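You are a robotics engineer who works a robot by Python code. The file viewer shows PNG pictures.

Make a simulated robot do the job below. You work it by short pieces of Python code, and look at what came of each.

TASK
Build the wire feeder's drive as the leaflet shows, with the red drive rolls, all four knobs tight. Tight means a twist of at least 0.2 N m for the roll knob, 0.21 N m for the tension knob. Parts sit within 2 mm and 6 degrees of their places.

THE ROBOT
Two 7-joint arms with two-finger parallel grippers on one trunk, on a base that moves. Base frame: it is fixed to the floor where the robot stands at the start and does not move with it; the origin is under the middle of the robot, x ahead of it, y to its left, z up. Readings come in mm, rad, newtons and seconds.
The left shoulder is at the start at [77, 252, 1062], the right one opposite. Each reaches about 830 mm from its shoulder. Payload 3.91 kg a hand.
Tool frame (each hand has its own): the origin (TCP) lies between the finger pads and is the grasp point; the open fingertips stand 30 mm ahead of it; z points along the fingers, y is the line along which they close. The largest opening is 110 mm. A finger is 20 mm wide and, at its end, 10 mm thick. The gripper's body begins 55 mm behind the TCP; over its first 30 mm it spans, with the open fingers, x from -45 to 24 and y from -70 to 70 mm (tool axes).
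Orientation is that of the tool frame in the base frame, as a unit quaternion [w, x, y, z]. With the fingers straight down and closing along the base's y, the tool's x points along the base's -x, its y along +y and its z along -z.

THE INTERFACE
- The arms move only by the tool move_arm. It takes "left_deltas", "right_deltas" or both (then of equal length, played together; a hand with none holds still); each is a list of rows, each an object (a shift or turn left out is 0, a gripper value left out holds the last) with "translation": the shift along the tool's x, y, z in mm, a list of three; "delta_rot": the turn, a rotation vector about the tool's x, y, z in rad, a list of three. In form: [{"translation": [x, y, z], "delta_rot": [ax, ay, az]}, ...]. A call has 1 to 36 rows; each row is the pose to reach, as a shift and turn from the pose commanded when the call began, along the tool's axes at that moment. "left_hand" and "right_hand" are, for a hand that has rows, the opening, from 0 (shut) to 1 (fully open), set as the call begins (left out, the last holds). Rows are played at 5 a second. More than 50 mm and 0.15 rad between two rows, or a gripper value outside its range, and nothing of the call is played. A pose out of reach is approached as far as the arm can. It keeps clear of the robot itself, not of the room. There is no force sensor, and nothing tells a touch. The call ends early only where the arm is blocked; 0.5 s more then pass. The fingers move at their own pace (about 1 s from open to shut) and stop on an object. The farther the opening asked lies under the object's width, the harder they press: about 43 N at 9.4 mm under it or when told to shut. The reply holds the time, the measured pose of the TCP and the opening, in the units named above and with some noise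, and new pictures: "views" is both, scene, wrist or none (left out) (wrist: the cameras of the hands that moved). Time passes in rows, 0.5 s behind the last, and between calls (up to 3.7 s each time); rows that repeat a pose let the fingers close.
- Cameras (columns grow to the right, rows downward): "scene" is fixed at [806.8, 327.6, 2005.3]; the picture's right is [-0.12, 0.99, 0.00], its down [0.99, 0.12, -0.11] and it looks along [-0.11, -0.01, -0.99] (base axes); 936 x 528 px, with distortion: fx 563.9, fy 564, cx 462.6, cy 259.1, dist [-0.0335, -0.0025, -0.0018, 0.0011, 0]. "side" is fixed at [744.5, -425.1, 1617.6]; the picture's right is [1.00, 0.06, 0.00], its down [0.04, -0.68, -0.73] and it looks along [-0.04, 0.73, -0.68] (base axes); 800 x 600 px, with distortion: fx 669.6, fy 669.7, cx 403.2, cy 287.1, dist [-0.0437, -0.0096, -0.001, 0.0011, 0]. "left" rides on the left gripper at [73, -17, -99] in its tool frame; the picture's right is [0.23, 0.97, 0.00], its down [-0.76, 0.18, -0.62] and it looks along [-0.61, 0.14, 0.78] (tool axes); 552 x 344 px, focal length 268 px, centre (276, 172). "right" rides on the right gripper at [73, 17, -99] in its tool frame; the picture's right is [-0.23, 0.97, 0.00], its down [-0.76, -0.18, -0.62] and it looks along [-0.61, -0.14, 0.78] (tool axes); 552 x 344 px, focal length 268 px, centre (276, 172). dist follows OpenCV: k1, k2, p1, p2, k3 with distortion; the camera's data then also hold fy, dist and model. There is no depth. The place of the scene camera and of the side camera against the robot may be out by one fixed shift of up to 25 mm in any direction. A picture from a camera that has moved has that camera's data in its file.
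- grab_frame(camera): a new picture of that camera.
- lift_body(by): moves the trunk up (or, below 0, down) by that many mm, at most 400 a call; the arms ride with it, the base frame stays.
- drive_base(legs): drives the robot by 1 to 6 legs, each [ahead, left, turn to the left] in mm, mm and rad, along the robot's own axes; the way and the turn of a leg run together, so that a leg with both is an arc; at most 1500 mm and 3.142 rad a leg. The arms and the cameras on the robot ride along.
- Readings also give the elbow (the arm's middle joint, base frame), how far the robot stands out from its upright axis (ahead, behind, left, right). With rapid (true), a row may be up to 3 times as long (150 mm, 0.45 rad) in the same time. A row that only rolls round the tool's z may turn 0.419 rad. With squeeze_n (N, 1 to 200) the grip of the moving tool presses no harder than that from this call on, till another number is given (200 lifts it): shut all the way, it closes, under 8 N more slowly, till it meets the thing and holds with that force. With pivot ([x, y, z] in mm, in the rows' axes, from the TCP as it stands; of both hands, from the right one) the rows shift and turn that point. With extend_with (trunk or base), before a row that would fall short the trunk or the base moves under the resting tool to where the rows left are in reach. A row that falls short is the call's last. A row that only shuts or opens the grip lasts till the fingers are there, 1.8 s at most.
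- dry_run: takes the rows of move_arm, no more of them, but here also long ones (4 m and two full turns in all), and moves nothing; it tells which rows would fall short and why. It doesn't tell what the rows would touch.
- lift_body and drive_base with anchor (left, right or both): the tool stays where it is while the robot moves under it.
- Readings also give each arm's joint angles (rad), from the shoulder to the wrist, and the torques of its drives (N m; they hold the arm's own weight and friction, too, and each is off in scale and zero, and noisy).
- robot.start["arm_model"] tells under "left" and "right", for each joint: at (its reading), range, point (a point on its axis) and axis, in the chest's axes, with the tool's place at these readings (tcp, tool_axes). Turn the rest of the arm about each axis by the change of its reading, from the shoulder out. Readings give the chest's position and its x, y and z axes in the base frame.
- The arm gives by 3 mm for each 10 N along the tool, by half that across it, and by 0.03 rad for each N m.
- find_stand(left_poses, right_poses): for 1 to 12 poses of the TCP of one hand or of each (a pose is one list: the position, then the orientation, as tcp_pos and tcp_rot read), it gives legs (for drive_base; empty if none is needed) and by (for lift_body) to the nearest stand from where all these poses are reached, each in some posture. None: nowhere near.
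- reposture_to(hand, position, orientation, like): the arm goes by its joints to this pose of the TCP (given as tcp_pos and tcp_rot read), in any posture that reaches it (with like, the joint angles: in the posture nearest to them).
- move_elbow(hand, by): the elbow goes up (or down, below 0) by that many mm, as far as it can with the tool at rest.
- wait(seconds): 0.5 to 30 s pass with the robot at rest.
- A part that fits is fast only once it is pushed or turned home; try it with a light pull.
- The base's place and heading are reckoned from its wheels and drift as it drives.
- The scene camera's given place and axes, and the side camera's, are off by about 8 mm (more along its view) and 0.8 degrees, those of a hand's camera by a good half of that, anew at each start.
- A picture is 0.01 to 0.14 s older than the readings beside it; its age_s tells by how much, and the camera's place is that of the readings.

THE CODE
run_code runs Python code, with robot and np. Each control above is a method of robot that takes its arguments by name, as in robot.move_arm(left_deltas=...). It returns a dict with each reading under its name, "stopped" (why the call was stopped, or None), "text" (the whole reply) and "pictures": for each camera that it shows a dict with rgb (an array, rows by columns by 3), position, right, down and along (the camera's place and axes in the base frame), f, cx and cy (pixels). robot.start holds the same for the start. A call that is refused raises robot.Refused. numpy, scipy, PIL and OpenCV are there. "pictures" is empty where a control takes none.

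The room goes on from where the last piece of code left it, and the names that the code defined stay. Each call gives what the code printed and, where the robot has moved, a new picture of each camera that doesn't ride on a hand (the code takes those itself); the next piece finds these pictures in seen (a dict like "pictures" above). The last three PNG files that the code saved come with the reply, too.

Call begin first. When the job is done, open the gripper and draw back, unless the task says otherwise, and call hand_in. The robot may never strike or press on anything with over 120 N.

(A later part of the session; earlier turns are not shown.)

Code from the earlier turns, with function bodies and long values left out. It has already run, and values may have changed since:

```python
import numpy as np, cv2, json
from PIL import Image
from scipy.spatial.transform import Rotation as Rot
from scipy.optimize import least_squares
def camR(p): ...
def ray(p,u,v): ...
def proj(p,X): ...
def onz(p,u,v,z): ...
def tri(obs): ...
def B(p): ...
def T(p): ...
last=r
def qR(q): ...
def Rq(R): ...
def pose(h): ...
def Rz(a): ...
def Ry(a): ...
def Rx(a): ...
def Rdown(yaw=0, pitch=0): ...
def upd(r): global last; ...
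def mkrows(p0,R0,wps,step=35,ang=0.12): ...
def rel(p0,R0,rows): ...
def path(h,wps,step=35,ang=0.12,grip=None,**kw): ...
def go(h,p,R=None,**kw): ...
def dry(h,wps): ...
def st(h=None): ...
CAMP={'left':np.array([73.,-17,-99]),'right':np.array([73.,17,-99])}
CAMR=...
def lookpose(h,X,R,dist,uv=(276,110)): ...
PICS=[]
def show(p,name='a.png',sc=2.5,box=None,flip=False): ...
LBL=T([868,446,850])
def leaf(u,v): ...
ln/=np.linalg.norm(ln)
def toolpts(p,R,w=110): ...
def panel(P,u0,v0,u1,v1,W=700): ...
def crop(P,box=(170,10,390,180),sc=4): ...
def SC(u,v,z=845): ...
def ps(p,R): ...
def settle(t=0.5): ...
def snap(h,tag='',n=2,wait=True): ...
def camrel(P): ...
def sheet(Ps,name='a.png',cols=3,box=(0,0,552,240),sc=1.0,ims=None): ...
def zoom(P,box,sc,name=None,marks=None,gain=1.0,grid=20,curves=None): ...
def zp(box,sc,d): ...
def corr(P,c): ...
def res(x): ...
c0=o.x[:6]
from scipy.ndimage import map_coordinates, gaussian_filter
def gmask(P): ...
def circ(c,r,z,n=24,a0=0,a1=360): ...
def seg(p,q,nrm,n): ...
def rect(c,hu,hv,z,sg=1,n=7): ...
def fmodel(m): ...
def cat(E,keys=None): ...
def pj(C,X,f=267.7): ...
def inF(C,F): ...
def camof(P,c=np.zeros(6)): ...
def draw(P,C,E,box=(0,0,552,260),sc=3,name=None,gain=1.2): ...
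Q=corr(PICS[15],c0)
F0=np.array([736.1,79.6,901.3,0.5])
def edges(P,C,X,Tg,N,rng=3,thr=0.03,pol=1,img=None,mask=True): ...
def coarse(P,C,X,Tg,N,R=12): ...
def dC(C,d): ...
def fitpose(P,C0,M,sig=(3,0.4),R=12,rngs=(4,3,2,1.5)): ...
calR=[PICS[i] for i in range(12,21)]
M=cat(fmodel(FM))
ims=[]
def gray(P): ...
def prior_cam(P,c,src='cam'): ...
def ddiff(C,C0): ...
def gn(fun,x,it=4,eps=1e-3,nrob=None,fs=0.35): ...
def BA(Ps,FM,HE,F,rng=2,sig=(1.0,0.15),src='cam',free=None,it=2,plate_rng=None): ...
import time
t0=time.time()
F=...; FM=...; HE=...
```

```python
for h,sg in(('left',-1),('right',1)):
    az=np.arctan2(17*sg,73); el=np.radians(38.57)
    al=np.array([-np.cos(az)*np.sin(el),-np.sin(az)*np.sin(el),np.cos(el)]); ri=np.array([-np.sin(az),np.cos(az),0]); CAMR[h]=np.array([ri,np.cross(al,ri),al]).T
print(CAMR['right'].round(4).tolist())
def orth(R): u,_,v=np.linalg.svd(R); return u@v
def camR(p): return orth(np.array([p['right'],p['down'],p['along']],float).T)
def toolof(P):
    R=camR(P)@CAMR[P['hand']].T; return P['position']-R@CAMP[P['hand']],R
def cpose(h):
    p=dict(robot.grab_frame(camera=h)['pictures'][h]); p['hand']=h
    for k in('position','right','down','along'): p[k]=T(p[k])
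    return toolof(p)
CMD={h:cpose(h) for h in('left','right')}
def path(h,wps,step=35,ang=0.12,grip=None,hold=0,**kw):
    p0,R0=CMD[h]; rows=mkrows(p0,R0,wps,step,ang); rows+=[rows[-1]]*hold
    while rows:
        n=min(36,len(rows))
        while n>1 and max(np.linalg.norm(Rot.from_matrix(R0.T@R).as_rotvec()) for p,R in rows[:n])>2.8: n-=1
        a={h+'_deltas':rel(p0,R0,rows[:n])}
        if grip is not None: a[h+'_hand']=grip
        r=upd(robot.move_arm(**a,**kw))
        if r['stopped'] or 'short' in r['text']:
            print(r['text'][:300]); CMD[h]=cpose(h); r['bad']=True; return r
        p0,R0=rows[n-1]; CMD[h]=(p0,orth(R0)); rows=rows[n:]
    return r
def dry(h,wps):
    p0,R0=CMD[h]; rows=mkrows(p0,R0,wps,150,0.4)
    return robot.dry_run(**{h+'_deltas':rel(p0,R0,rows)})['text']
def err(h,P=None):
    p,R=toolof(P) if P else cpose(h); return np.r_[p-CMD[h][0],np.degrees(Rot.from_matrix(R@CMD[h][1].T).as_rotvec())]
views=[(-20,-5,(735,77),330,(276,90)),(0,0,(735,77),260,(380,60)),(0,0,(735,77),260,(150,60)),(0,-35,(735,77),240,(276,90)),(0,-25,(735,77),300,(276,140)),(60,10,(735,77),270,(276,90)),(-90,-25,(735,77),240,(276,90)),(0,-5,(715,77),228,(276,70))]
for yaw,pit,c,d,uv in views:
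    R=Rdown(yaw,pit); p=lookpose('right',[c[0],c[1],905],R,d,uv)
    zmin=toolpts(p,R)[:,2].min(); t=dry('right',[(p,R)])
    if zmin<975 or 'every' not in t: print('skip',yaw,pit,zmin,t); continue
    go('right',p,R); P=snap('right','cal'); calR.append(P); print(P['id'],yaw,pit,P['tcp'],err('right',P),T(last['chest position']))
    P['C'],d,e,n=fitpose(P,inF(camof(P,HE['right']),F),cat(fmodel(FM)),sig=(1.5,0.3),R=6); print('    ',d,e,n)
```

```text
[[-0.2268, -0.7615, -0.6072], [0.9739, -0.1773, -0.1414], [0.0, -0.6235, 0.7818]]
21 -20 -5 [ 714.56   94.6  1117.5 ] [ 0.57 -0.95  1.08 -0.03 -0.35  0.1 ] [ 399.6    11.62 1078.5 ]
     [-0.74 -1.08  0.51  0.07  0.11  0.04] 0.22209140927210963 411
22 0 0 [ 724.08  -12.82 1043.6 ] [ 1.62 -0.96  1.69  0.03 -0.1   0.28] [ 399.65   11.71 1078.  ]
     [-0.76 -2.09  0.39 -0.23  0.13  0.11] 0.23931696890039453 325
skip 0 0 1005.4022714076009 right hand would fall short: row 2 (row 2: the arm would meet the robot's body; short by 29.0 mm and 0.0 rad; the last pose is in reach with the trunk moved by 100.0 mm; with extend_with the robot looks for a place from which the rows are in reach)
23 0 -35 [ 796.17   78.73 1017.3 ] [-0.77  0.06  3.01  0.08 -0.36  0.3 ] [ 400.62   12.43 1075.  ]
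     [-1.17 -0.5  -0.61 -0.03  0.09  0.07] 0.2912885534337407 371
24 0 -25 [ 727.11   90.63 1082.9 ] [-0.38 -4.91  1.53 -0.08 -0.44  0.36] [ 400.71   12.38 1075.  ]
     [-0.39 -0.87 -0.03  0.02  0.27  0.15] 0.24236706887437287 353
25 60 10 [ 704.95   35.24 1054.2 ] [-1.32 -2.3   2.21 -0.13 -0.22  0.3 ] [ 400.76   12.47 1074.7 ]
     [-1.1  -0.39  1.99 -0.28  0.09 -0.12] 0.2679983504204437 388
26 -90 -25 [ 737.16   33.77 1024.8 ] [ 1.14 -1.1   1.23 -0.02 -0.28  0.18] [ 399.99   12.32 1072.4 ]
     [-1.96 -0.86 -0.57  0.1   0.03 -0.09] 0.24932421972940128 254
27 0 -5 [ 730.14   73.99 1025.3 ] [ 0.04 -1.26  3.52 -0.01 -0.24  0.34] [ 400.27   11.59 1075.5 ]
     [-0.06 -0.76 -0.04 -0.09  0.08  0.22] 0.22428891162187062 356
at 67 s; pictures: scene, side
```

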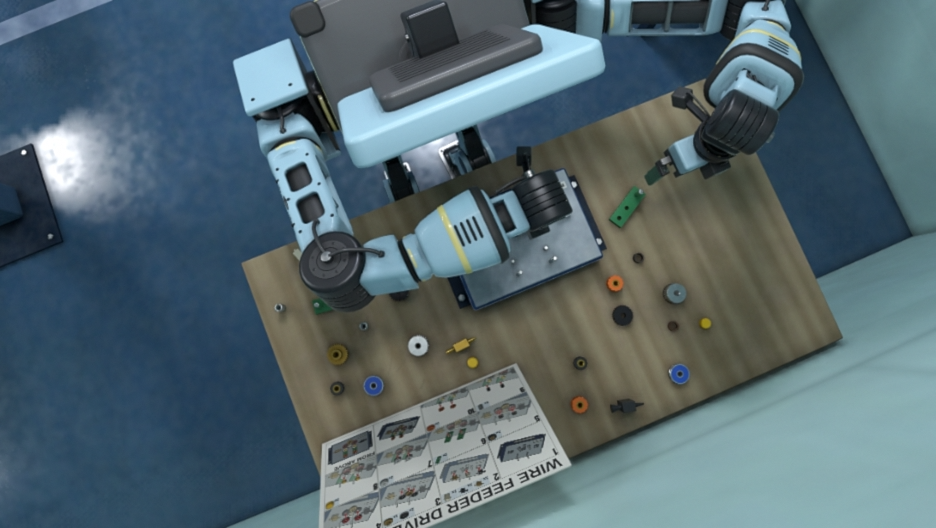

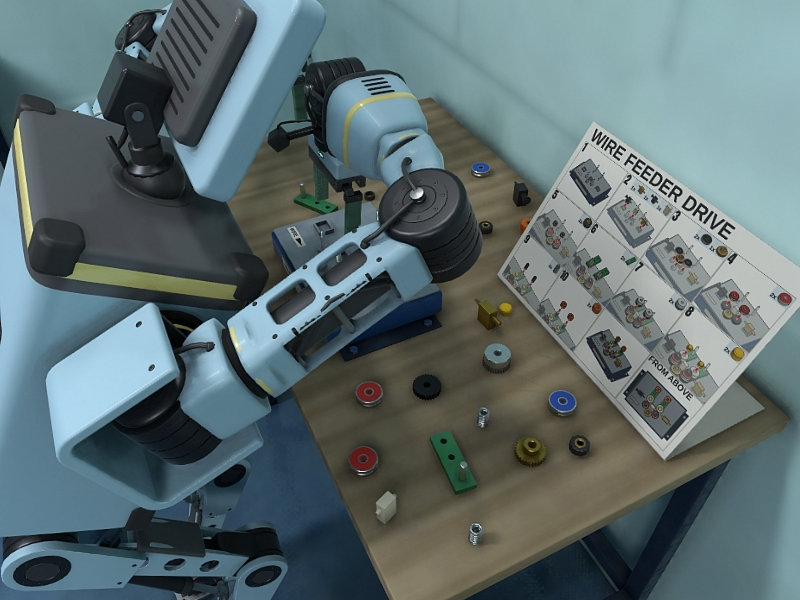

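```python
cmdlog={}
vi=[v for v in views if v[4]!=(150,60)]
for P,(yaw,pit,c,d,uv) in zip(calR[9:],vi):
    R=Rdown(yaw,pit); cmdlog[P['id']]=(lookpose('right',[c[0],c[1],905],R,d,uv),R)
for rng in(2,1.5): FM,HE,F=BA(calR,FM,HE,F,rng,sig=(0.7,0.15))
print({k:float(round(v,2)) for k,v in FM.items()})
def vis_tool(P,F):
    Rf=Rz(F[3]); c=HE[P['hand']]; Cp=Rf@P['C'][0]+F[:3]; CR=Rf@P['C'][1]
    Rc=CR@Rot.from_rotvec(np.radians(c[3:])).as_matrix().T; pc=Cp-Rc@c[:3]
    R=Rc@CAMR[P['hand']].T; return pc-R@CAMP[P['hand']],R
def pd(a,b): return np.r_[a[0]-b[0],np.degrees(Rot.from_matrix(a[1]@b[1].T).as_rotvec())]
for P in calR[1:]:
    v=vis_tool(P,F); print(P['id'],'cam',pd(v,toolof(P)),'tcp',pd(v,(P['tcp'],P['R'])),'cmd',pd(v,cmdlog[P['id']]) if P['id'] in cmdlog else '')
```

```text
rms 0.291 med 0.139 he {'right': array([-0.57,  1.94,  2.75,  0.32,  0.21, -0.01]), 'left': array([0., 0., 0., 0., 0., 0.])} sd [0.32 0.63 1.35 0.05 0.09 0.14] F [736.56  78.25 903.24  -0.56]
rms 0.258 med 0.139 he {'right': array([-0.57,  1.93,  2.75,  0.32,  0.21, -0.02]), 'left': array([0., 0., 0., 0., 0., 0.])} sd [0.32 0.63 1.35 0.05 0.09 0.14] F [736.56  78.25 903.14  -0.56]
{'mu': 10.2, 'mv': 14.15, 'ou': 11.22, 'ov': 18.17, 'oc': -91.71, 'iu': 13.19, 'iv': 16.18, 'ic': 91.73, 't': 2.7, 'zr': 9.33, 'Su': -20.5, 'Sv': 34.89, 'Pu': -41.88, 'rb': 11.46, 'zb': 9.49, 'zbP': 9.48, 'rt': 2.97, 'zS': 48.38, 'rP': 3.53, 'zP': 27.62, 'su': 55.17, 'zs': 15.42, 'rs': 3.6, 'tu': 81.87, 'zt': 54.61, 'rtt': 2.9, 'u0': -79.44, 'u1': 109.19, 'v0': -134.16, 'v1': 134.54, 'lu0': -56.88, 'lu1': -42.79, 'lv0': 64.95, 'lv1': 125.23}
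13 cam [ 0.76 -1.16 -0.07 -0.08 -0.07 -0.04] tcp [-0.15  0.74 -1.34 -0.   -0.11 -0.04] cmd 
14 cam [ 0.18  0.52  0.14 -0.03  0.   -0.  ] tcp [-0.75 -0.31 -0.77 -0.05 -0.05  0.06] cmd 
15 cam [ 0.62  0.03  0.12  0.   -0.04 -0.03] tcp [ 1.51  0.24 -0.36  0.07  0.13 -0.1 ] cmd 
16 cam [-1.19  0.47  0.22  0.02  0.03  0.06] tcp [ 0.51  0.9  -1.35 -0.07  0.05 -0.12] cmd 
17 cam [-0.26  0.06 -0.1   0.08  0.05 -0.  ] tcp [ 0.14  0.61  0.74  0.12 -0.04  0.07] cmd 
18 cam [ 0.67 -0.97  0.22 -0.04 -0.05  0.03] tcp [-1.9  -0.2  -1.02  0.32 -0.15  0.1 ] cmd 
19 cam [ 0.99 -0.25 -0.17  0.06 -0.07 -0.04] tcp [-0.01  1.01 -0.45  0.04 -0.09 -0.04] cmd 
20 cam [-0.64  0.54  0.63  0.08  0.07 -0.  ] tcp [ 1.34  0.44 -1.38  0.17  0.09  0.02] cmd 
21 cam [-0.59  0.14 -0.46  0.07  0.1   0.02] tcp [-1.09  0.57 -0.79  0.11  0.03 -0.13] cmd [-0.01 -0.81  0.63  0.04 -0.25  0.12]
22 cam [-0.55 -0.4  -0.69  0.01 -0.04 -0.02] tcp [-0.08  1.2  -1.17  0.07 -0.03  0.01] cmd [ 1.07 -1.37  1.    0.04 -0.14  0.25]
23 cam [ 0.3  -0.46  0.55 -0.08 -0.08 -0.02] tcp [-0.89  0.85  0.38 -0.01 -0.06 -0.02] cmd [-0.47 -0.4   3.56  0.01 -0.44  0.28]
24 cam [-0.23  0.6   0.11  0.16  0.02 -0.07] tcp [ 0.06  0.87 -0.65  0.26  0.08  0.03] cmd [-0.61 -4.31  1.65  0.07 -0.42  0.29]
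25 cam [ 1.1   0.13 -0.61  0.05 -0.11  0.09] tcp [ 0.28 -0.63 -1.86 -0.07 -0.2  -0.09] cmd [-0.22 -2.17  1.6  -0.07 -0.32  0.4 ]
26 cam [-0.95  0.37  0.49  0.07  0.08  0.1 ] tcp [ 1.02  1.61 -0.06  0.13  0.07 -0.08] cmd [ 0.19 -0.73  1.72  0.05 -0.2   0.29]
27 cam [-0.27  0.33 -0.12  0.09 -0.03 -0.13] tcp [ 0.36  0.81  0.37  0.04 -0.   -0.07] cmd [-0.23 -0.93  3.4   0.09 -0.28  0.21]
at 67 s; pictures: none, as the robot has not moved
```

```python
h='right'; Mf=cat(fmodel(FM))
def rep(tag):
    P=snap(h,n=1,wait=False); P['C'],d,e,n=fitpose(P,inF(camof(P,HE[h]),F),Mf,sig=(0.7,0.1),R=0,rngs=(2.5,1.5))
    print(tag,'t',last['time'],'cam-cmd',err(h,P),'vis-cmd',pd(vis_tool(P,F),CMD[h])[:3],'tcp-cmd',P['tcp']-CMD[h][0],'chest',last['chest position'][2])
p0=np.array([720,70,1030.]); go(h,p0,Rdown()); rep('go')
settle(); rep('w'); settle(2); rep('w2')
for d in([1,0,0],[1,1,0],[0,1,0],[0,0,0],[-1,-1,0],[-1,-1,-1],[0,0,-10],[0,0,-20],[0,0,-30],[0,0,0]):
    go(h,p0+d); rep(str(d))
print(last['text'])
```

```text
go t 67.4 cam-cmd [-1.51 -2.44  2.17  0.23 -0.19  0.23] vis-cmd [-0.43 -1.54  2.84] tcp-cmd [-0.54 -2.1   3.1 ] chest 1076.0
w t 67.9 cam-cmd [-0.74 -1.06  2.86  0.25 -0.02  0.3 ] vis-cmd [-0.03 -1.29  2.53] tcp-cmd [-0.36 -1.98  2.8 ] chest 1075.9
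w2 t 69.9 cam-cmd [-1.47 -0.82  2.98  0.15 -0.56  0.19] vis-cmd [-0.3  -1.15  2.51] tcp-cmd [-0.62 -1.83  2.8 ] chest 1075.9
[1, 0, 0] t 70.2 cam-cmd [-0.17 -2.06  2.07  0.01 -0.53  0.32] vis-cmd [-0.41 -1.54  2.61] tcp-cmd [ 0.11 -0.96  3.5 ] chest 1075.9
[1, 1, 0] t 70.7 cam-cmd [ 0.42 -1.23  1.24  0.1  -0.52  0.29] vis-cmd [ 0.05 -1.83  1.56] tcp-cmd [-0.08 -2.31  2.9 ] chest 1075.9
[0, 1, 0] t 71.2 cam-cmd [-0.18 -3.46  1.58  0.06 -0.46  0.19] vis-cmd [-0.1  -2.25  1.28] tcp-cmd [-0.89 -2.69  2.  ] chest 1075.9
[0, 0, 0] t 71.5 cam-cmd [-0.18 -2.43  1.78  0.08 -0.47  0.19] vis-cmd [-0.14 -1.25  1.48] tcp-cmd [-0.84 -1.6   2.1 ] chest 1075.9
[-1, -1, 0] t 72.0 cam-cmd [ 0.45 -2.02 -0.2   0.02 -0.47  0.19] vis-cmd [ 0.08 -2.33  0.5 ] tcp-cmd [-0.84 -2.21  1.4 ] chest 1075.9
[-1, -1, -1] t 72.3 cam-cmd [ 0.52 -1.84  0.87  0.02 -0.45  0.19] vis-cmd [ 0.01 -2.15  1.58] tcp-cmd [-0.83 -1.99  2.5 ] chest 1075.9
[0, 0, -10] t 72.9 cam-cmd [-0.06 -2.07  1.01  0.1  -0.5   0.2 ] vis-cmd [-0.1  -2.09  1.13] tcp-cmd [-0.56 -2.55  1.7 ] chest 1075.9
[0, 0, -20] t 73.5 cam-cmd [-0.84 -3.18  2.62 -0.05 -0.47  0.29] vis-cmd [-0.18 -2.13  1.41] tcp-cmd [ 0.29 -2.45  3.3 ] chest 1075.9
[0, 0, -30] t 74.1 cam-cmd [-0.33 -1.8   2.33  0.09 -0.59  0.24] vis-cmd [-0.15 -1.94  2.96] tcp-cmd [-0.84 -3.88  3.8 ] chest 1075.9
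[0, 0, 0] t 74.9 cam-cmd [-1.37 -1.39 -0.58  0.05 -0.42  0.2 ] vis-cmd [-1.24 -1.85 -0.22] tcp-cmd [-1.31 -2.25  0.8 ] chest 1075.9
time: 74.9
left_tcp_pos: [490.8, 682.7, 1079.7]
left_tcp_rot: [0.0, -0.251, 0.968, -0.001]
left_gripper_width: 109.9
left_joint angles: [2.529, 1.154, -1.403, 1.946, 1.943, -1.993, 0.888]
left_joint torques: [10.88, -4.76, 6.9, -0.96, 0.03, -0.04, -0.14]
left_elbow: [223.3, 758.9, 1133.6]
right_tcp_pos: [596.2, 407.0, 1030.8]
right_tcp_rot: [0.004, -0.253, 0.967, 0.002]
right_gripper_width: 109.9
right_joint angles: [2.55, 0.093, -1.513, 1.749, -1.152, 1.588, -1.471]
right_joint torques: [22.45, 1.65, 9.19, -3.12, -0.21, -0.12, -0.07]
right_elbow: [745.7, 140.3, 1203.3]
right joints allow a turn about the tool's z of: [4.712, -1.571]
trunk travel left (down, up): [-327.0, 188.0]
robot x, y, heading: [293.1, 175.6, 0.505]
stands out: [472.0, 311.0, 615.0, 319.0]
chest position: [344.8, 203.9, 1075.9]
chest axes: [[0.7413, 0.4107, -0.5309], [-0.4846, 0.8747, 0.0], [0.4644, 0.2573, 0.8474]]
at 75 s; pictures: scene, side
```

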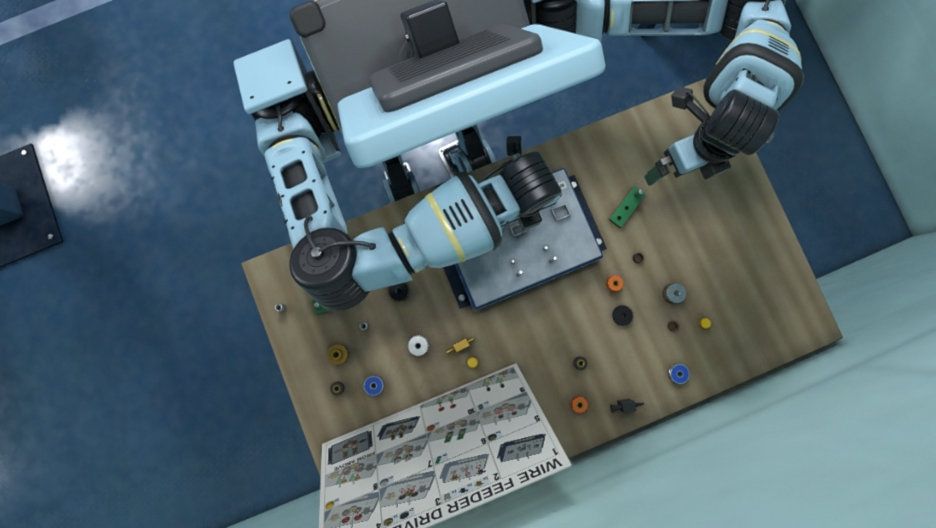

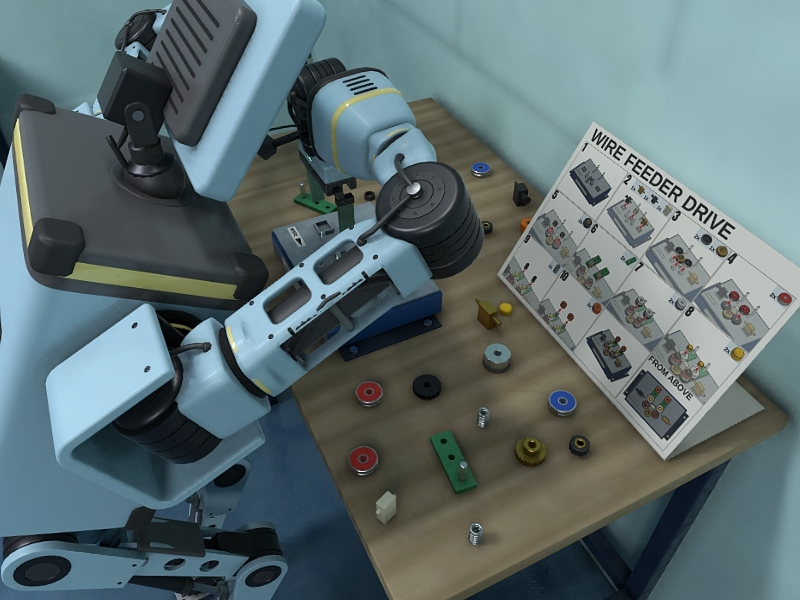

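```python
def sync(h):
    a=cpose(h); b=pose(h); CMD[h]=((a[0]+b[0])/2, orth(a[1]+b[1]))
PARK={'right':np.array([760,-280,1040.]),'left':np.array([760,380,1040.])}
go('right',PARK['right'],Rdown())
calL=[]
views=[(0,0,(735,77),260,(276,90)),(0,-20,(730,77),245,(276,90)),(35,-10,(730,77),245,(276,90)),(75,-10,(730,77),245,(276,90)),(110,-10,(730,77),245,(276,90)),(75,10,(730,77),270,(276,90)),(20,-5,(735,77),330,(276,90)),(0,0,(735,77),260,(170,60)),(0,-35,(735,77),245,(276,90)),(-35,-10,(730,77),245,(276,90)),(-70,-10,(730,77),245,(276,90)),(-60,10,(735,77),270,(276,90)),(0,-25,(735,77),300,(276,140)),(0,-5,(715,77),228,(276,70))]
h='left'
for yaw,pit,c,d,uv in views:
    R=Rdown(yaw,pit); p=lookpose(h,[c[0],c[1],905],R,d,uv)
    zmin=toolpts(p,R)[:,2].min(); t=dry(h,[(p,R)])
    if zmin<975 or 'every' not in t: print('skip',yaw,pit,zmin,t); continue
    go(h,p,R); P=snap(h,'cal'); calL.append(P); print(P['id'],yaw,pit,P['tcp'],err(h,P))
    P['C'],d,e,n=fitpose(P,inF(camof(P,HE[h]),F),cat(fmodel(FM)),sig=(3,0.5),R=12); print('    ',d,e,n)
ims=[draw(P,P['C'],fmodel(FM),(0,0,552,260),1) for P in calL]
sheet(None,ims=ims,cols=3,box=(0,0,552,260))
```

```text
41 0 0 [ 714.72   70.29 1048.8 ] [-0.78 -0.68  0.51  0.02  0.04  0.2 ]
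     [-5.32 -3.43  3.26 -0.44  0.06  0.51] 0.3759803759723779 422
42 0 -20 [ 758.93   72.13 1032.6 ] [-1.6  -1.22  2.03 -0.05  0.07  0.3 ]
     [-3.7  -2.44  3.58 -0.12  0.    0.57] 0.3120158142758783 420
43 35 -10 [ 738.43   79.69 1035.8 ] [-1.03 -1.09  1.01  0.   -0.09  0.08]
     [-3.09 -2.19  3.44 -0.4  -0.01  0.45] 0.21448290554911778 352
44 75 -10 [ 734.97   82.52 1036.1 ] [-1.6  -1.66  0.9   0.03  0.16  0.15]
     [-4.1  -2.02  2.74 -0.27 -0.18  0.38] 0.27898641151047376 338
skip 110 -10 1003.1877755407548 left hand would fall short: row 2 (row 2: joint 1, 7 at its end (1 is at the shoulder); short by 3.0 mm and 0.227 rad; another posture of the arm reaches the last pose; with extend_with the robot looks for a place from which the rows are in reach)
45 75 10 [ 720.83   28.63 1054.9 ] [-1.15  0.66  2.77 -0.11 -0.04  0.14]
     [-4.32 -3.06  3.04 -0.29 -0.08  0.4 ] 0.3534413927674372 333
46 20 -5 [ 711.7    57.79 1118.2 ] [-0.52 -0.87  1.19 -0.11 -0.24  0.23]
     [-2.43 -3.2   3.2  -0.35  0.03  0.48] 0.2513287686448692 439
47 0 0 [ 722.14  168.45 1043.4 ] [ 0.93  2.64  0.53 -0.13 -0.15  0.37]
     [-3.28 -3.67  1.64 -0.28 -0.02  0.5 ] 0.25371848941735337 366
48 0 -35 [ 794.37   72.99 1020.  ] [-1.64 -1.52  0.55 -0.08 -0.07 -0.18]
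     [-3.58 -3.82  2.43 -0.34  0.15  0.53] 0.3083207736169296 404
49 -35 -10 [ 733.76   68.56 1034.5 ] [-1.72 -1.16 -0.68  0.1   0.01  0.  ]
     [-2.14 -3.43  1.79 -0.27 -0.19  0.38] 0.2435396381092671 373
50 -70 -10 [ 727.91   67.68 1035.2 ] [-1.28 -0.27 -0.35 -0.1   0.14 -0.09]
     [-3.87 -3.03  1.78 -0.17  0.11  0.48] 0.24139566738088933 335
51 -60 10 [ 702.54  118.73 1051.8 ] [-2.14  0.93 -1.05  0.11 -0.14 -0.25]
     [-3.93 -3.75  2.05 -0.4   0.15  0.51] 0.314822713736806 352
52 0 -25 [ 725.45   60.35 1081.1 ] [-0.09  1.11  0.02 -0.27 -0.19  0.06]
     [-2.4  -4.3   2.06 -0.33 -0.01  0.55] 0.22281771945011952 359
53 0 -5 [ 728.7    76.15 1023.5 ] [-2.03 -1.75  1.52 -0.42  0.01 -0.1 ]
     [-3.33 -3.44  4.27 -0.34  0.12  0.51] 0.2676453797174589 416
at 104 s; pictures: scene, side, a.png
```

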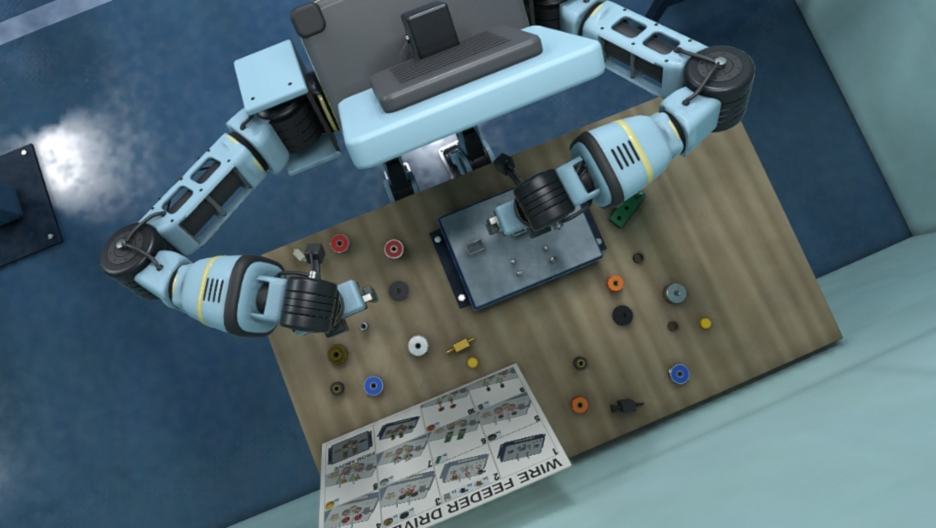

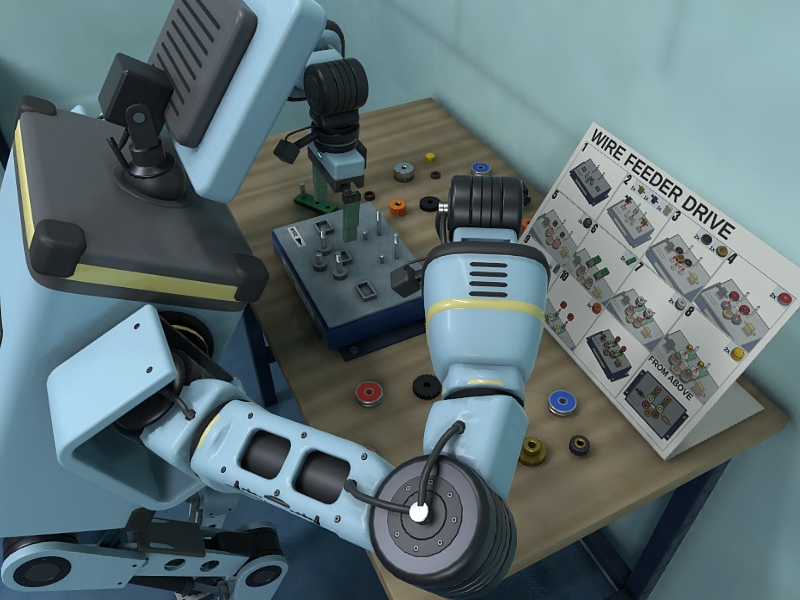

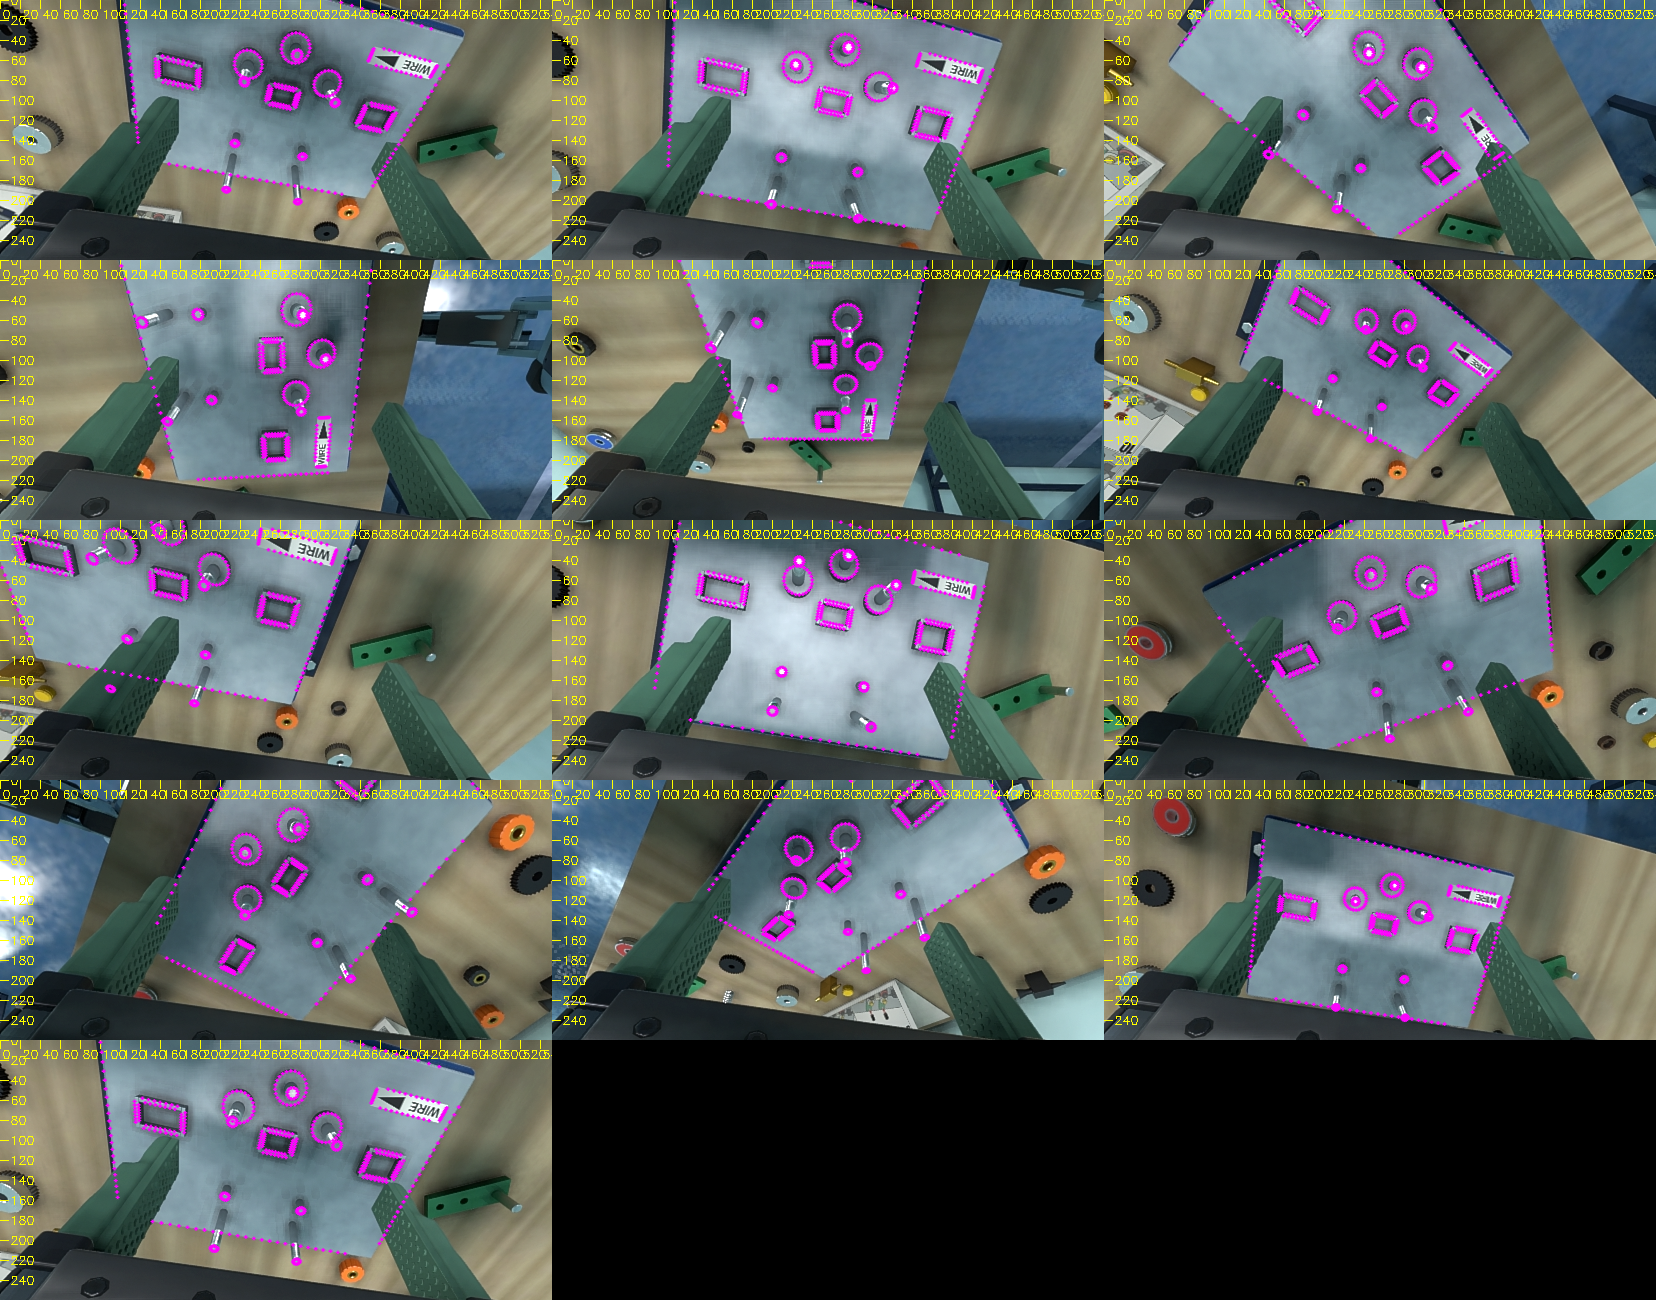

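```python
def meas(P):
    a=toolof(P)
    if 'tcp' not in P: return a
    return (a[0]+P['tcp'])/2, orth(a[1]+P['R'])
def prior_cam(P,c=None,src=None):
    h=P['hand']; c=HE[h] if c is None else c
    if 'ms' not in P: P['ms']=meas(P)
    p,R=P['ms']; Rc=R@CAMR[h]; return p+R@CAMP[h]+Rc@c[:3],Rc@Rot.from_rotvec(np.radians(c[3:6])).as_matrix()
HE['left']=np.array([-3.4,-3.2,2.6,-.3,0,.5])
for rng in(2,1.5): FM,HE,F=BA(calR+calL,FM,HE,F,rng,sig=(0.5,0.08))
print({k:float(round(v,2)) for k,v in FM.items()})
D=np.array([pd(vis_tool(P,F),P['ms']) for P in calR+calL]); print(D[:16].mean(0),D[:16].std(0),D[16:].mean(0),D[16:].std(0))
go('left',[700,380,1100],Rdown()); 
FP={}
def grip(h,w,hold=0,**kw):
    return upd(robot.move_arm(**{h+'_deltas':[{'translation':[0,0,0]}]*(1+hold),h+'_hand':float(np.clip(w/110,0,1))},**kw))
for h in('left','right'):
    for w in(110,80,50,20,0):
        grip(h,w); FP[h,w]=snap(h,n=3); print(h,w,FP[h,w]['w'])
    grip(h,110)
sheet([FP[h,w] for w in(110,50,20,0) for h in('left','right')],cols=2,box=(100,60,460,240),sc=2.2)
```

```text
rms 0.305 med 0.148 he {'right': array([-0.88,  1.9 ,  2.48,  0.37,  0.23, -0.06]), 'left': array([-3.98, -3.36,  2.33, -0.27,  0.04,  0.43])} sd [0.23 0.37 0.75 0.04 0.05 0.08] F [736.29  77.69 902.93  -0.5 ]
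rms 0.27 med 0.147 he {'right': array([-0.89,  1.91,  2.46,  0.37,  0.23, -0.06]), 'left': array([-3.96, -3.33,  2.3 , -0.27,  0.03,  0.42])} sd [0.23 0.37 0.75 0.04 0.05 0.08] F [736.29  77.69 902.9   -0.5 ]
{'mu': 10.26, 'mv': 14.22, 'ou': 11.27, 'ov': 18.24, 'oc': -91.92, 'iu': 13.25, 'iv': 16.25, 'ic': 91.96, 't': 2.78, 'zr': 9.45, 'Su': -20.54, 'Sv': 34.97, 'Pu': -41.99, 'rb': 11.51, 'zb': 9.63, 'zbP': 9.67, 'rt': 2.98, 'zS': 48.73, 'rP': 3.65, 'zP': 27.76, 'su': 55.31, 'zs': 15.35, 'rs': 3.63, 'tu': 82.12, 'zt': 54.88, 'rtt': 2.9, 'u0': -79.74, 'u1': 109.59, 'v0': -134.61, 'v1': 134.84, 'lu0': -57.08, 'lu1': -42.91, 'lv0': 65.22, 'lv1': 125.64}
[-0.02 -0.07 -0.    0.01 -0.01 -0.  ] [0.4  0.42 0.33 0.04 0.04 0.03] [ 0.06  0.11  0.    0.01 -0.01 -0.  ] [0.35 0.39 0.37 0.04 0.03 0.03]
left 110 109.9
left 80 80.1
left 50 49.9
left 20 19.9
left 0 0.1
right 110 109.9
right 80 79.9
right 50 49.8
right 20 20.1
right 0 0.0
at 121 s; pictures: scene, side, a.png
```

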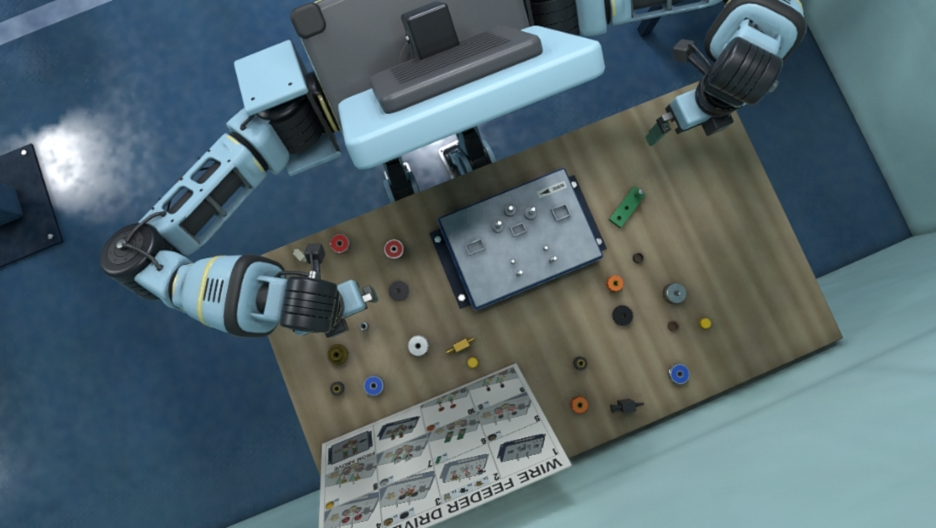

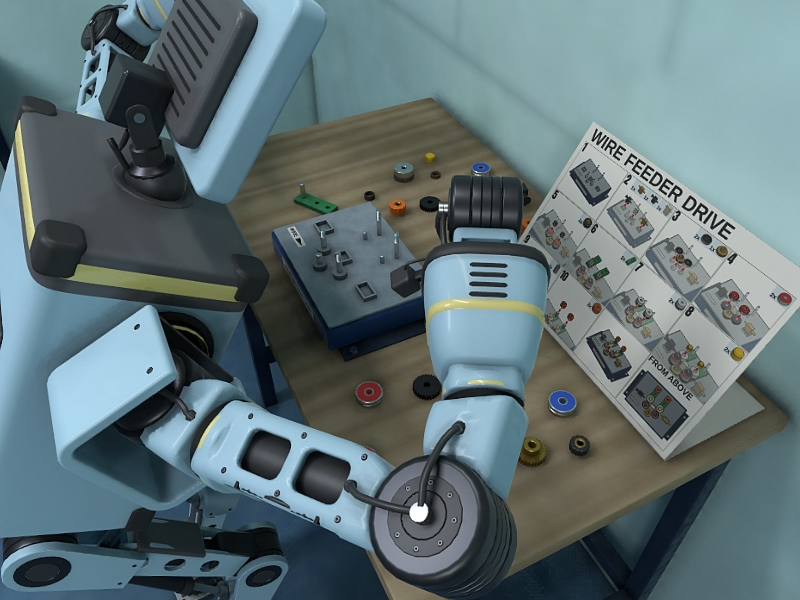

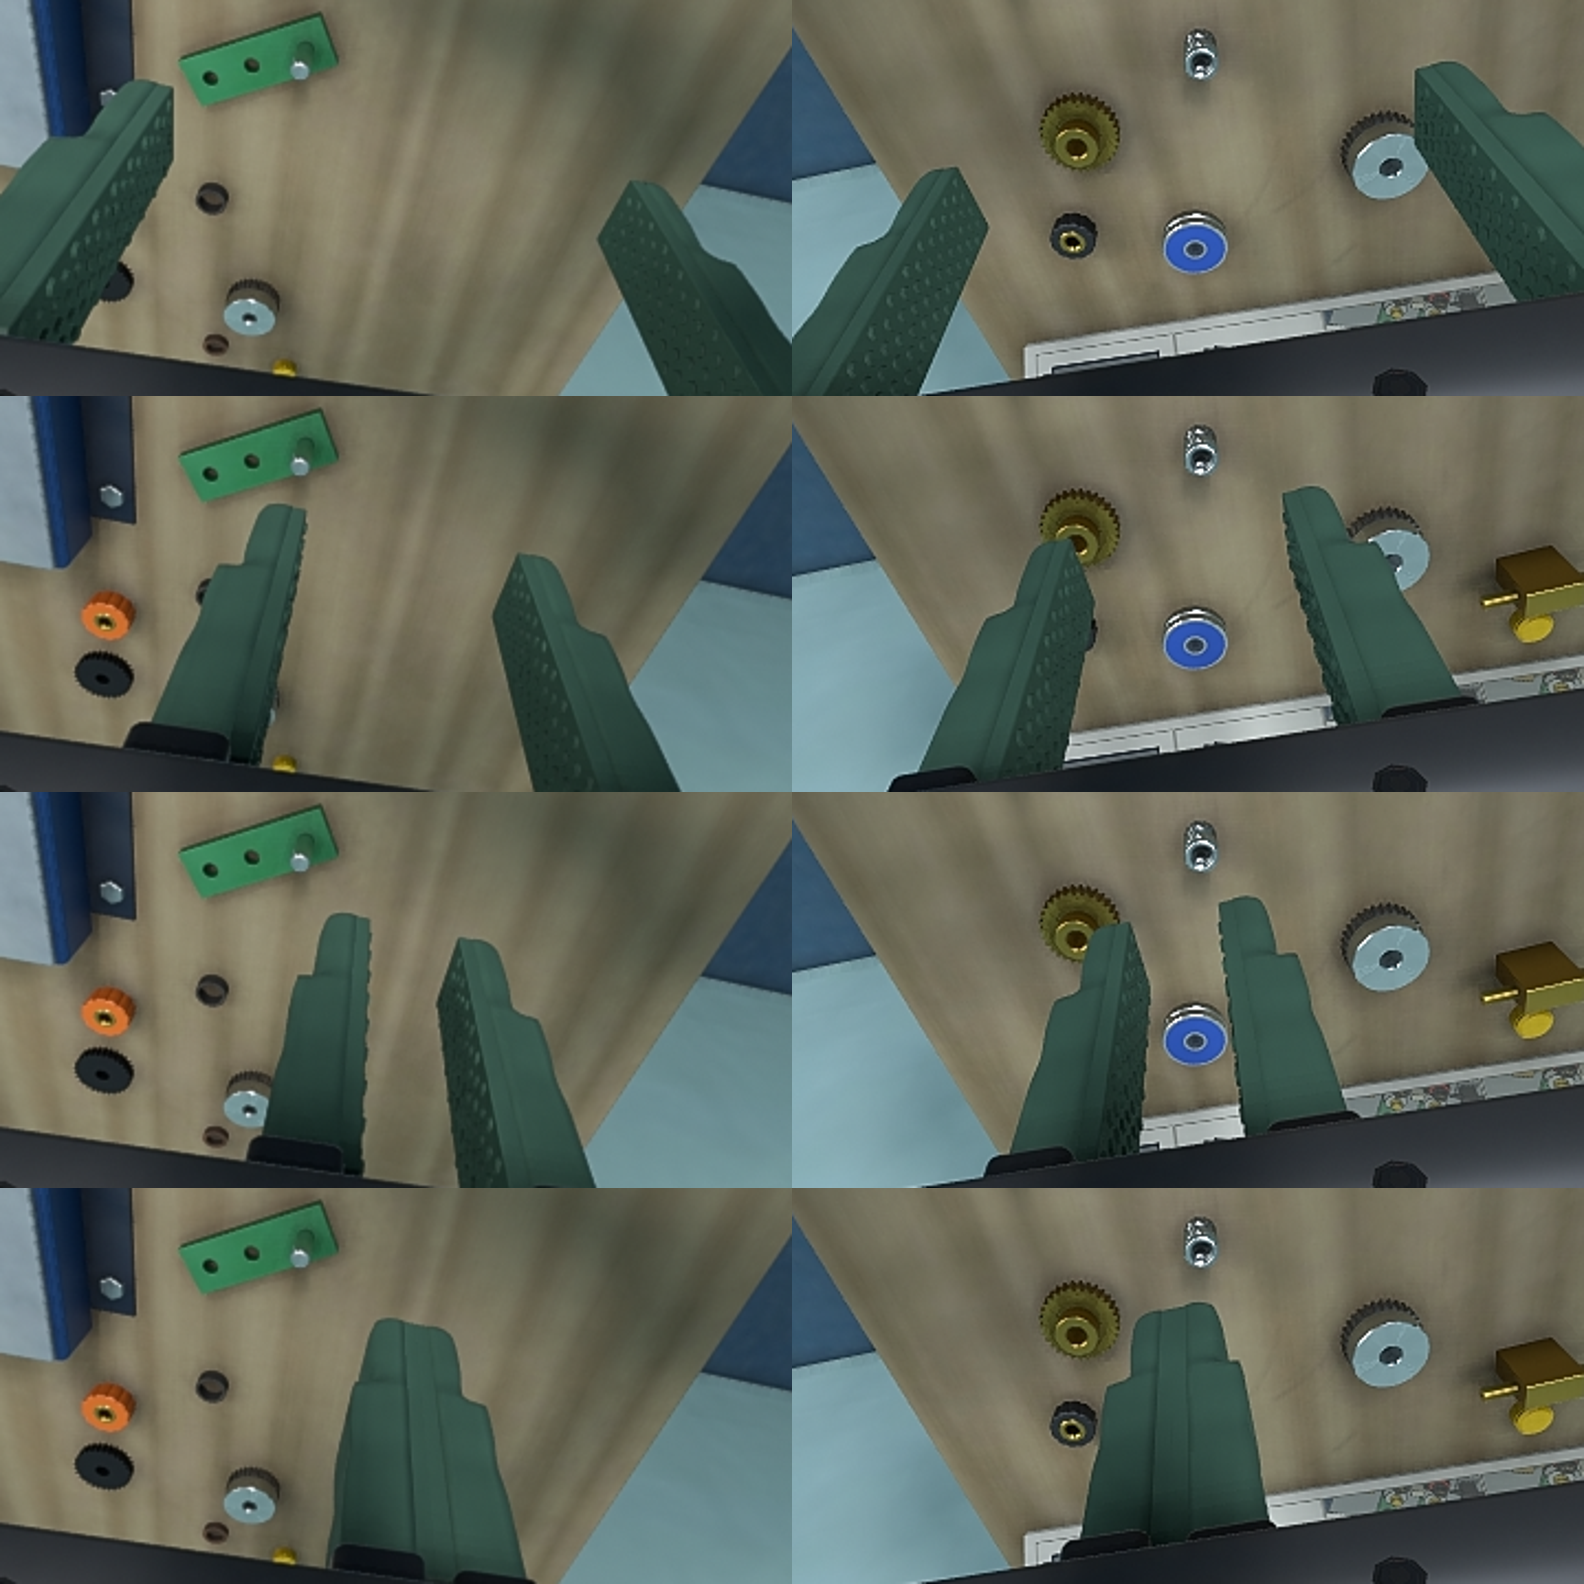

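```python
def camT(h):
    c=HE[h]; return CAMP[h]+CAMR[h]@c[:3], CAMR[h]@Rot.from_rotvec(np.radians(c[3:])).as_matrix()
ims=[]
for h in('left','right'):
  for w in (110,50):
    for sg in(-1,1):
        P=FP[h,w]; X=np.array([[10,sg*w/2,-10],[10,sg*w/2,30],[-10,sg*w/2,30],[-10,sg*w/2,-10]]); uv=pj(camT(h),X); c=uv[1:3].mean(0)
        X2=np.array([[10,sg*w/2,30],[10,sg*(w/2+10),30],[10,sg*(w/2+10),10]])
        ims.append(zoom(P,(int(c[0])-25,int(c[1])-25,int(c[0])+25,int(c[1])+35),8,curves=[uv,pj(camT(h),X2)],gain=1.5,grid=10))
Image.fromarray(np.vstack([np.hstack(ims[:4]),np.hstack(ims[4:])])).save('a.png')
print(camT('left')[0],camT('right')[0])
```

```text
[ 73.24 -21.12 -95.13] [ 70.25  15.45 -98.26]
at 121 s; pictures: a.png
```

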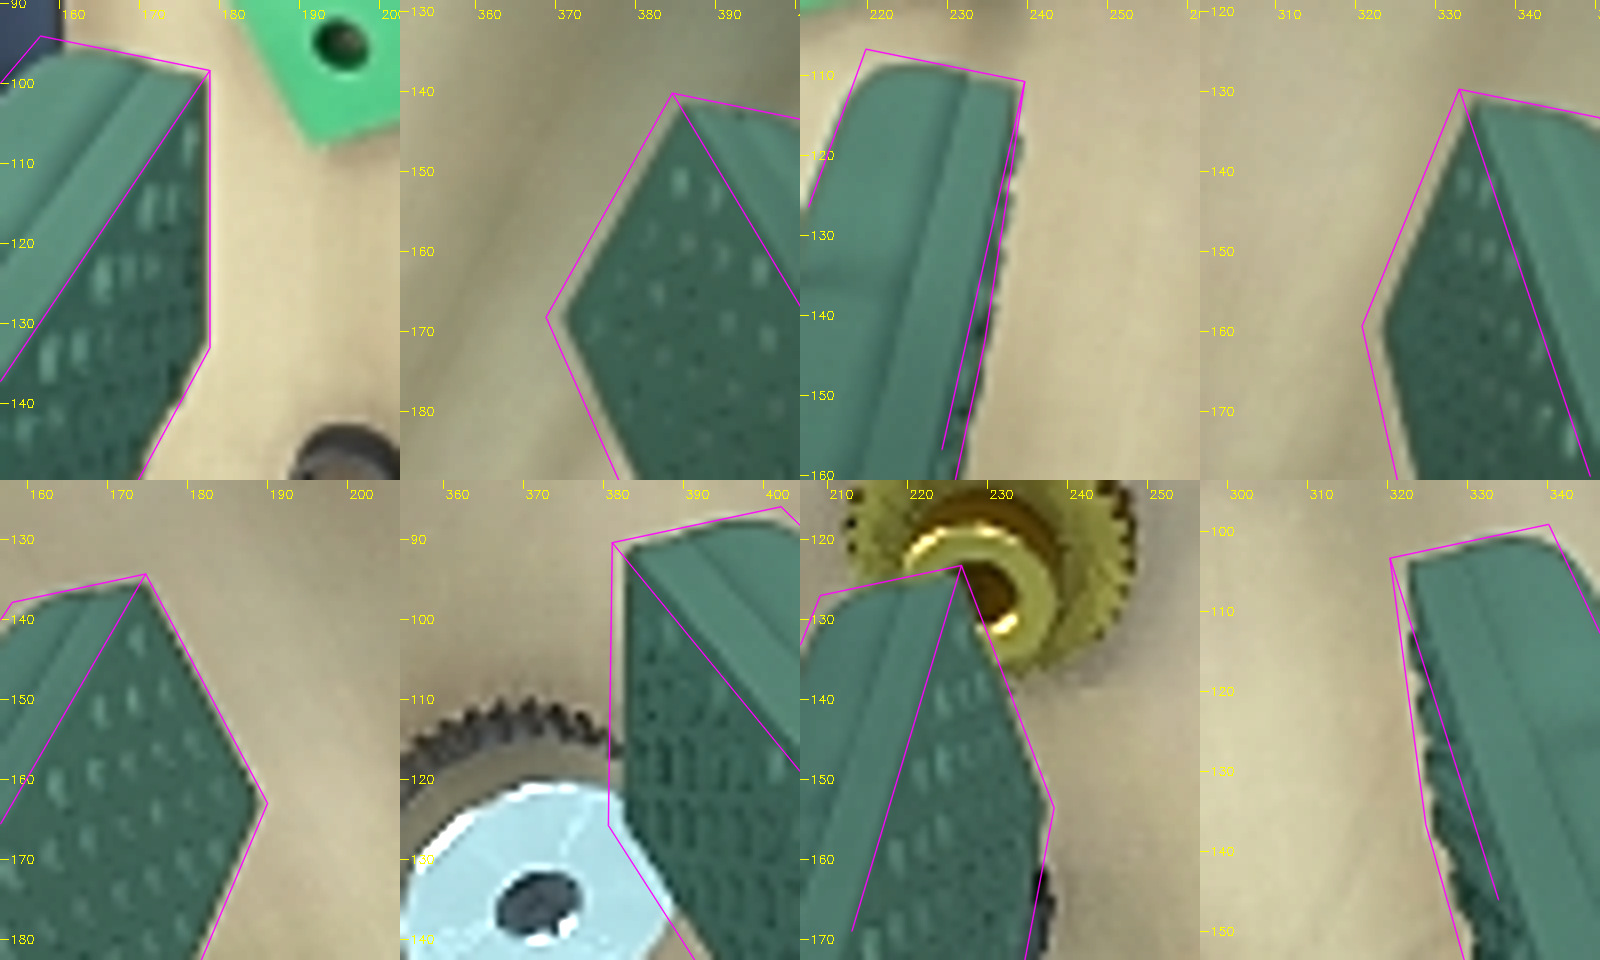

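```python
HE['left'][:3]+=CAMR['left'].T@np.array([0,-0.35,0]); HE['right'][:3]+=CAMR['right'].T@np.array([0,-0.25,0])
def W(P):   # dict-style camera with the calibrated pose
    C=prior_cam(P); Q=dict(P); Q['position']=C[0]; Q['right'],Q['down'],Q['along']=C[1].T; return Q
h='right'; SV=[]
views=[(0,-10,(650,-320),215),(-40,-10,(660,-320),215),(0,-10,(720,-200),215),(-60,-10,(730,-230),215),(0,-10,(770,-370),215),(40,-10,(780,-370),215),(0,-5,(870,-350),225),(-50,-5,(860,-350),225),(0,-5,(890,-160),225),(-60,-5,(890,-160),225)]
for yaw,pit,c,d in views:
    R=Rdown(yaw,pit); p=lookpose(h,[c[0],c[1],858],R,d,(276,90))
    tp=toolpts(p,R); t=dry(h,[(p,R)]); cl=((tp-LBL)@ln).min()
    if tp[:,2].min()<915 or 'every' not in t or cl<40: print('skip',yaw,pit,c,tp[:,2].min(),cl,t); continue
    go(h,p,R); P=snap(h,'sv'); SV.append(P); print(P['id'],yaw,pit,P['tcp'])
sheet(SV,cols=3,box=(0,0,552,240))
```

```text
64 0 -10 [ 664.95 -320.06  962.1 ]
65 -40 -10 [ 673.16 -330.65  960.2 ]
66 0 -10 [ 735.06 -200.9   959.6 ]
67 -60 -10 [ 739.59 -242.72  959.5 ]
68 0 -10 [ 786.42 -371.1   961.2 ]
69 40 -10 [ 790.71 -360.45  960.  ]
70 0 -5 [ 873.71 -353.76  971.7 ]
71 -50 -5 [ 864.  -354.8  972.8]
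72 0 -5 [ 900.35 -162.13  971.3 ]
73 -60 -5 [ 902.28 -166.29  971.5 ]
at 144 s; pictures: scene, side, a.png
```

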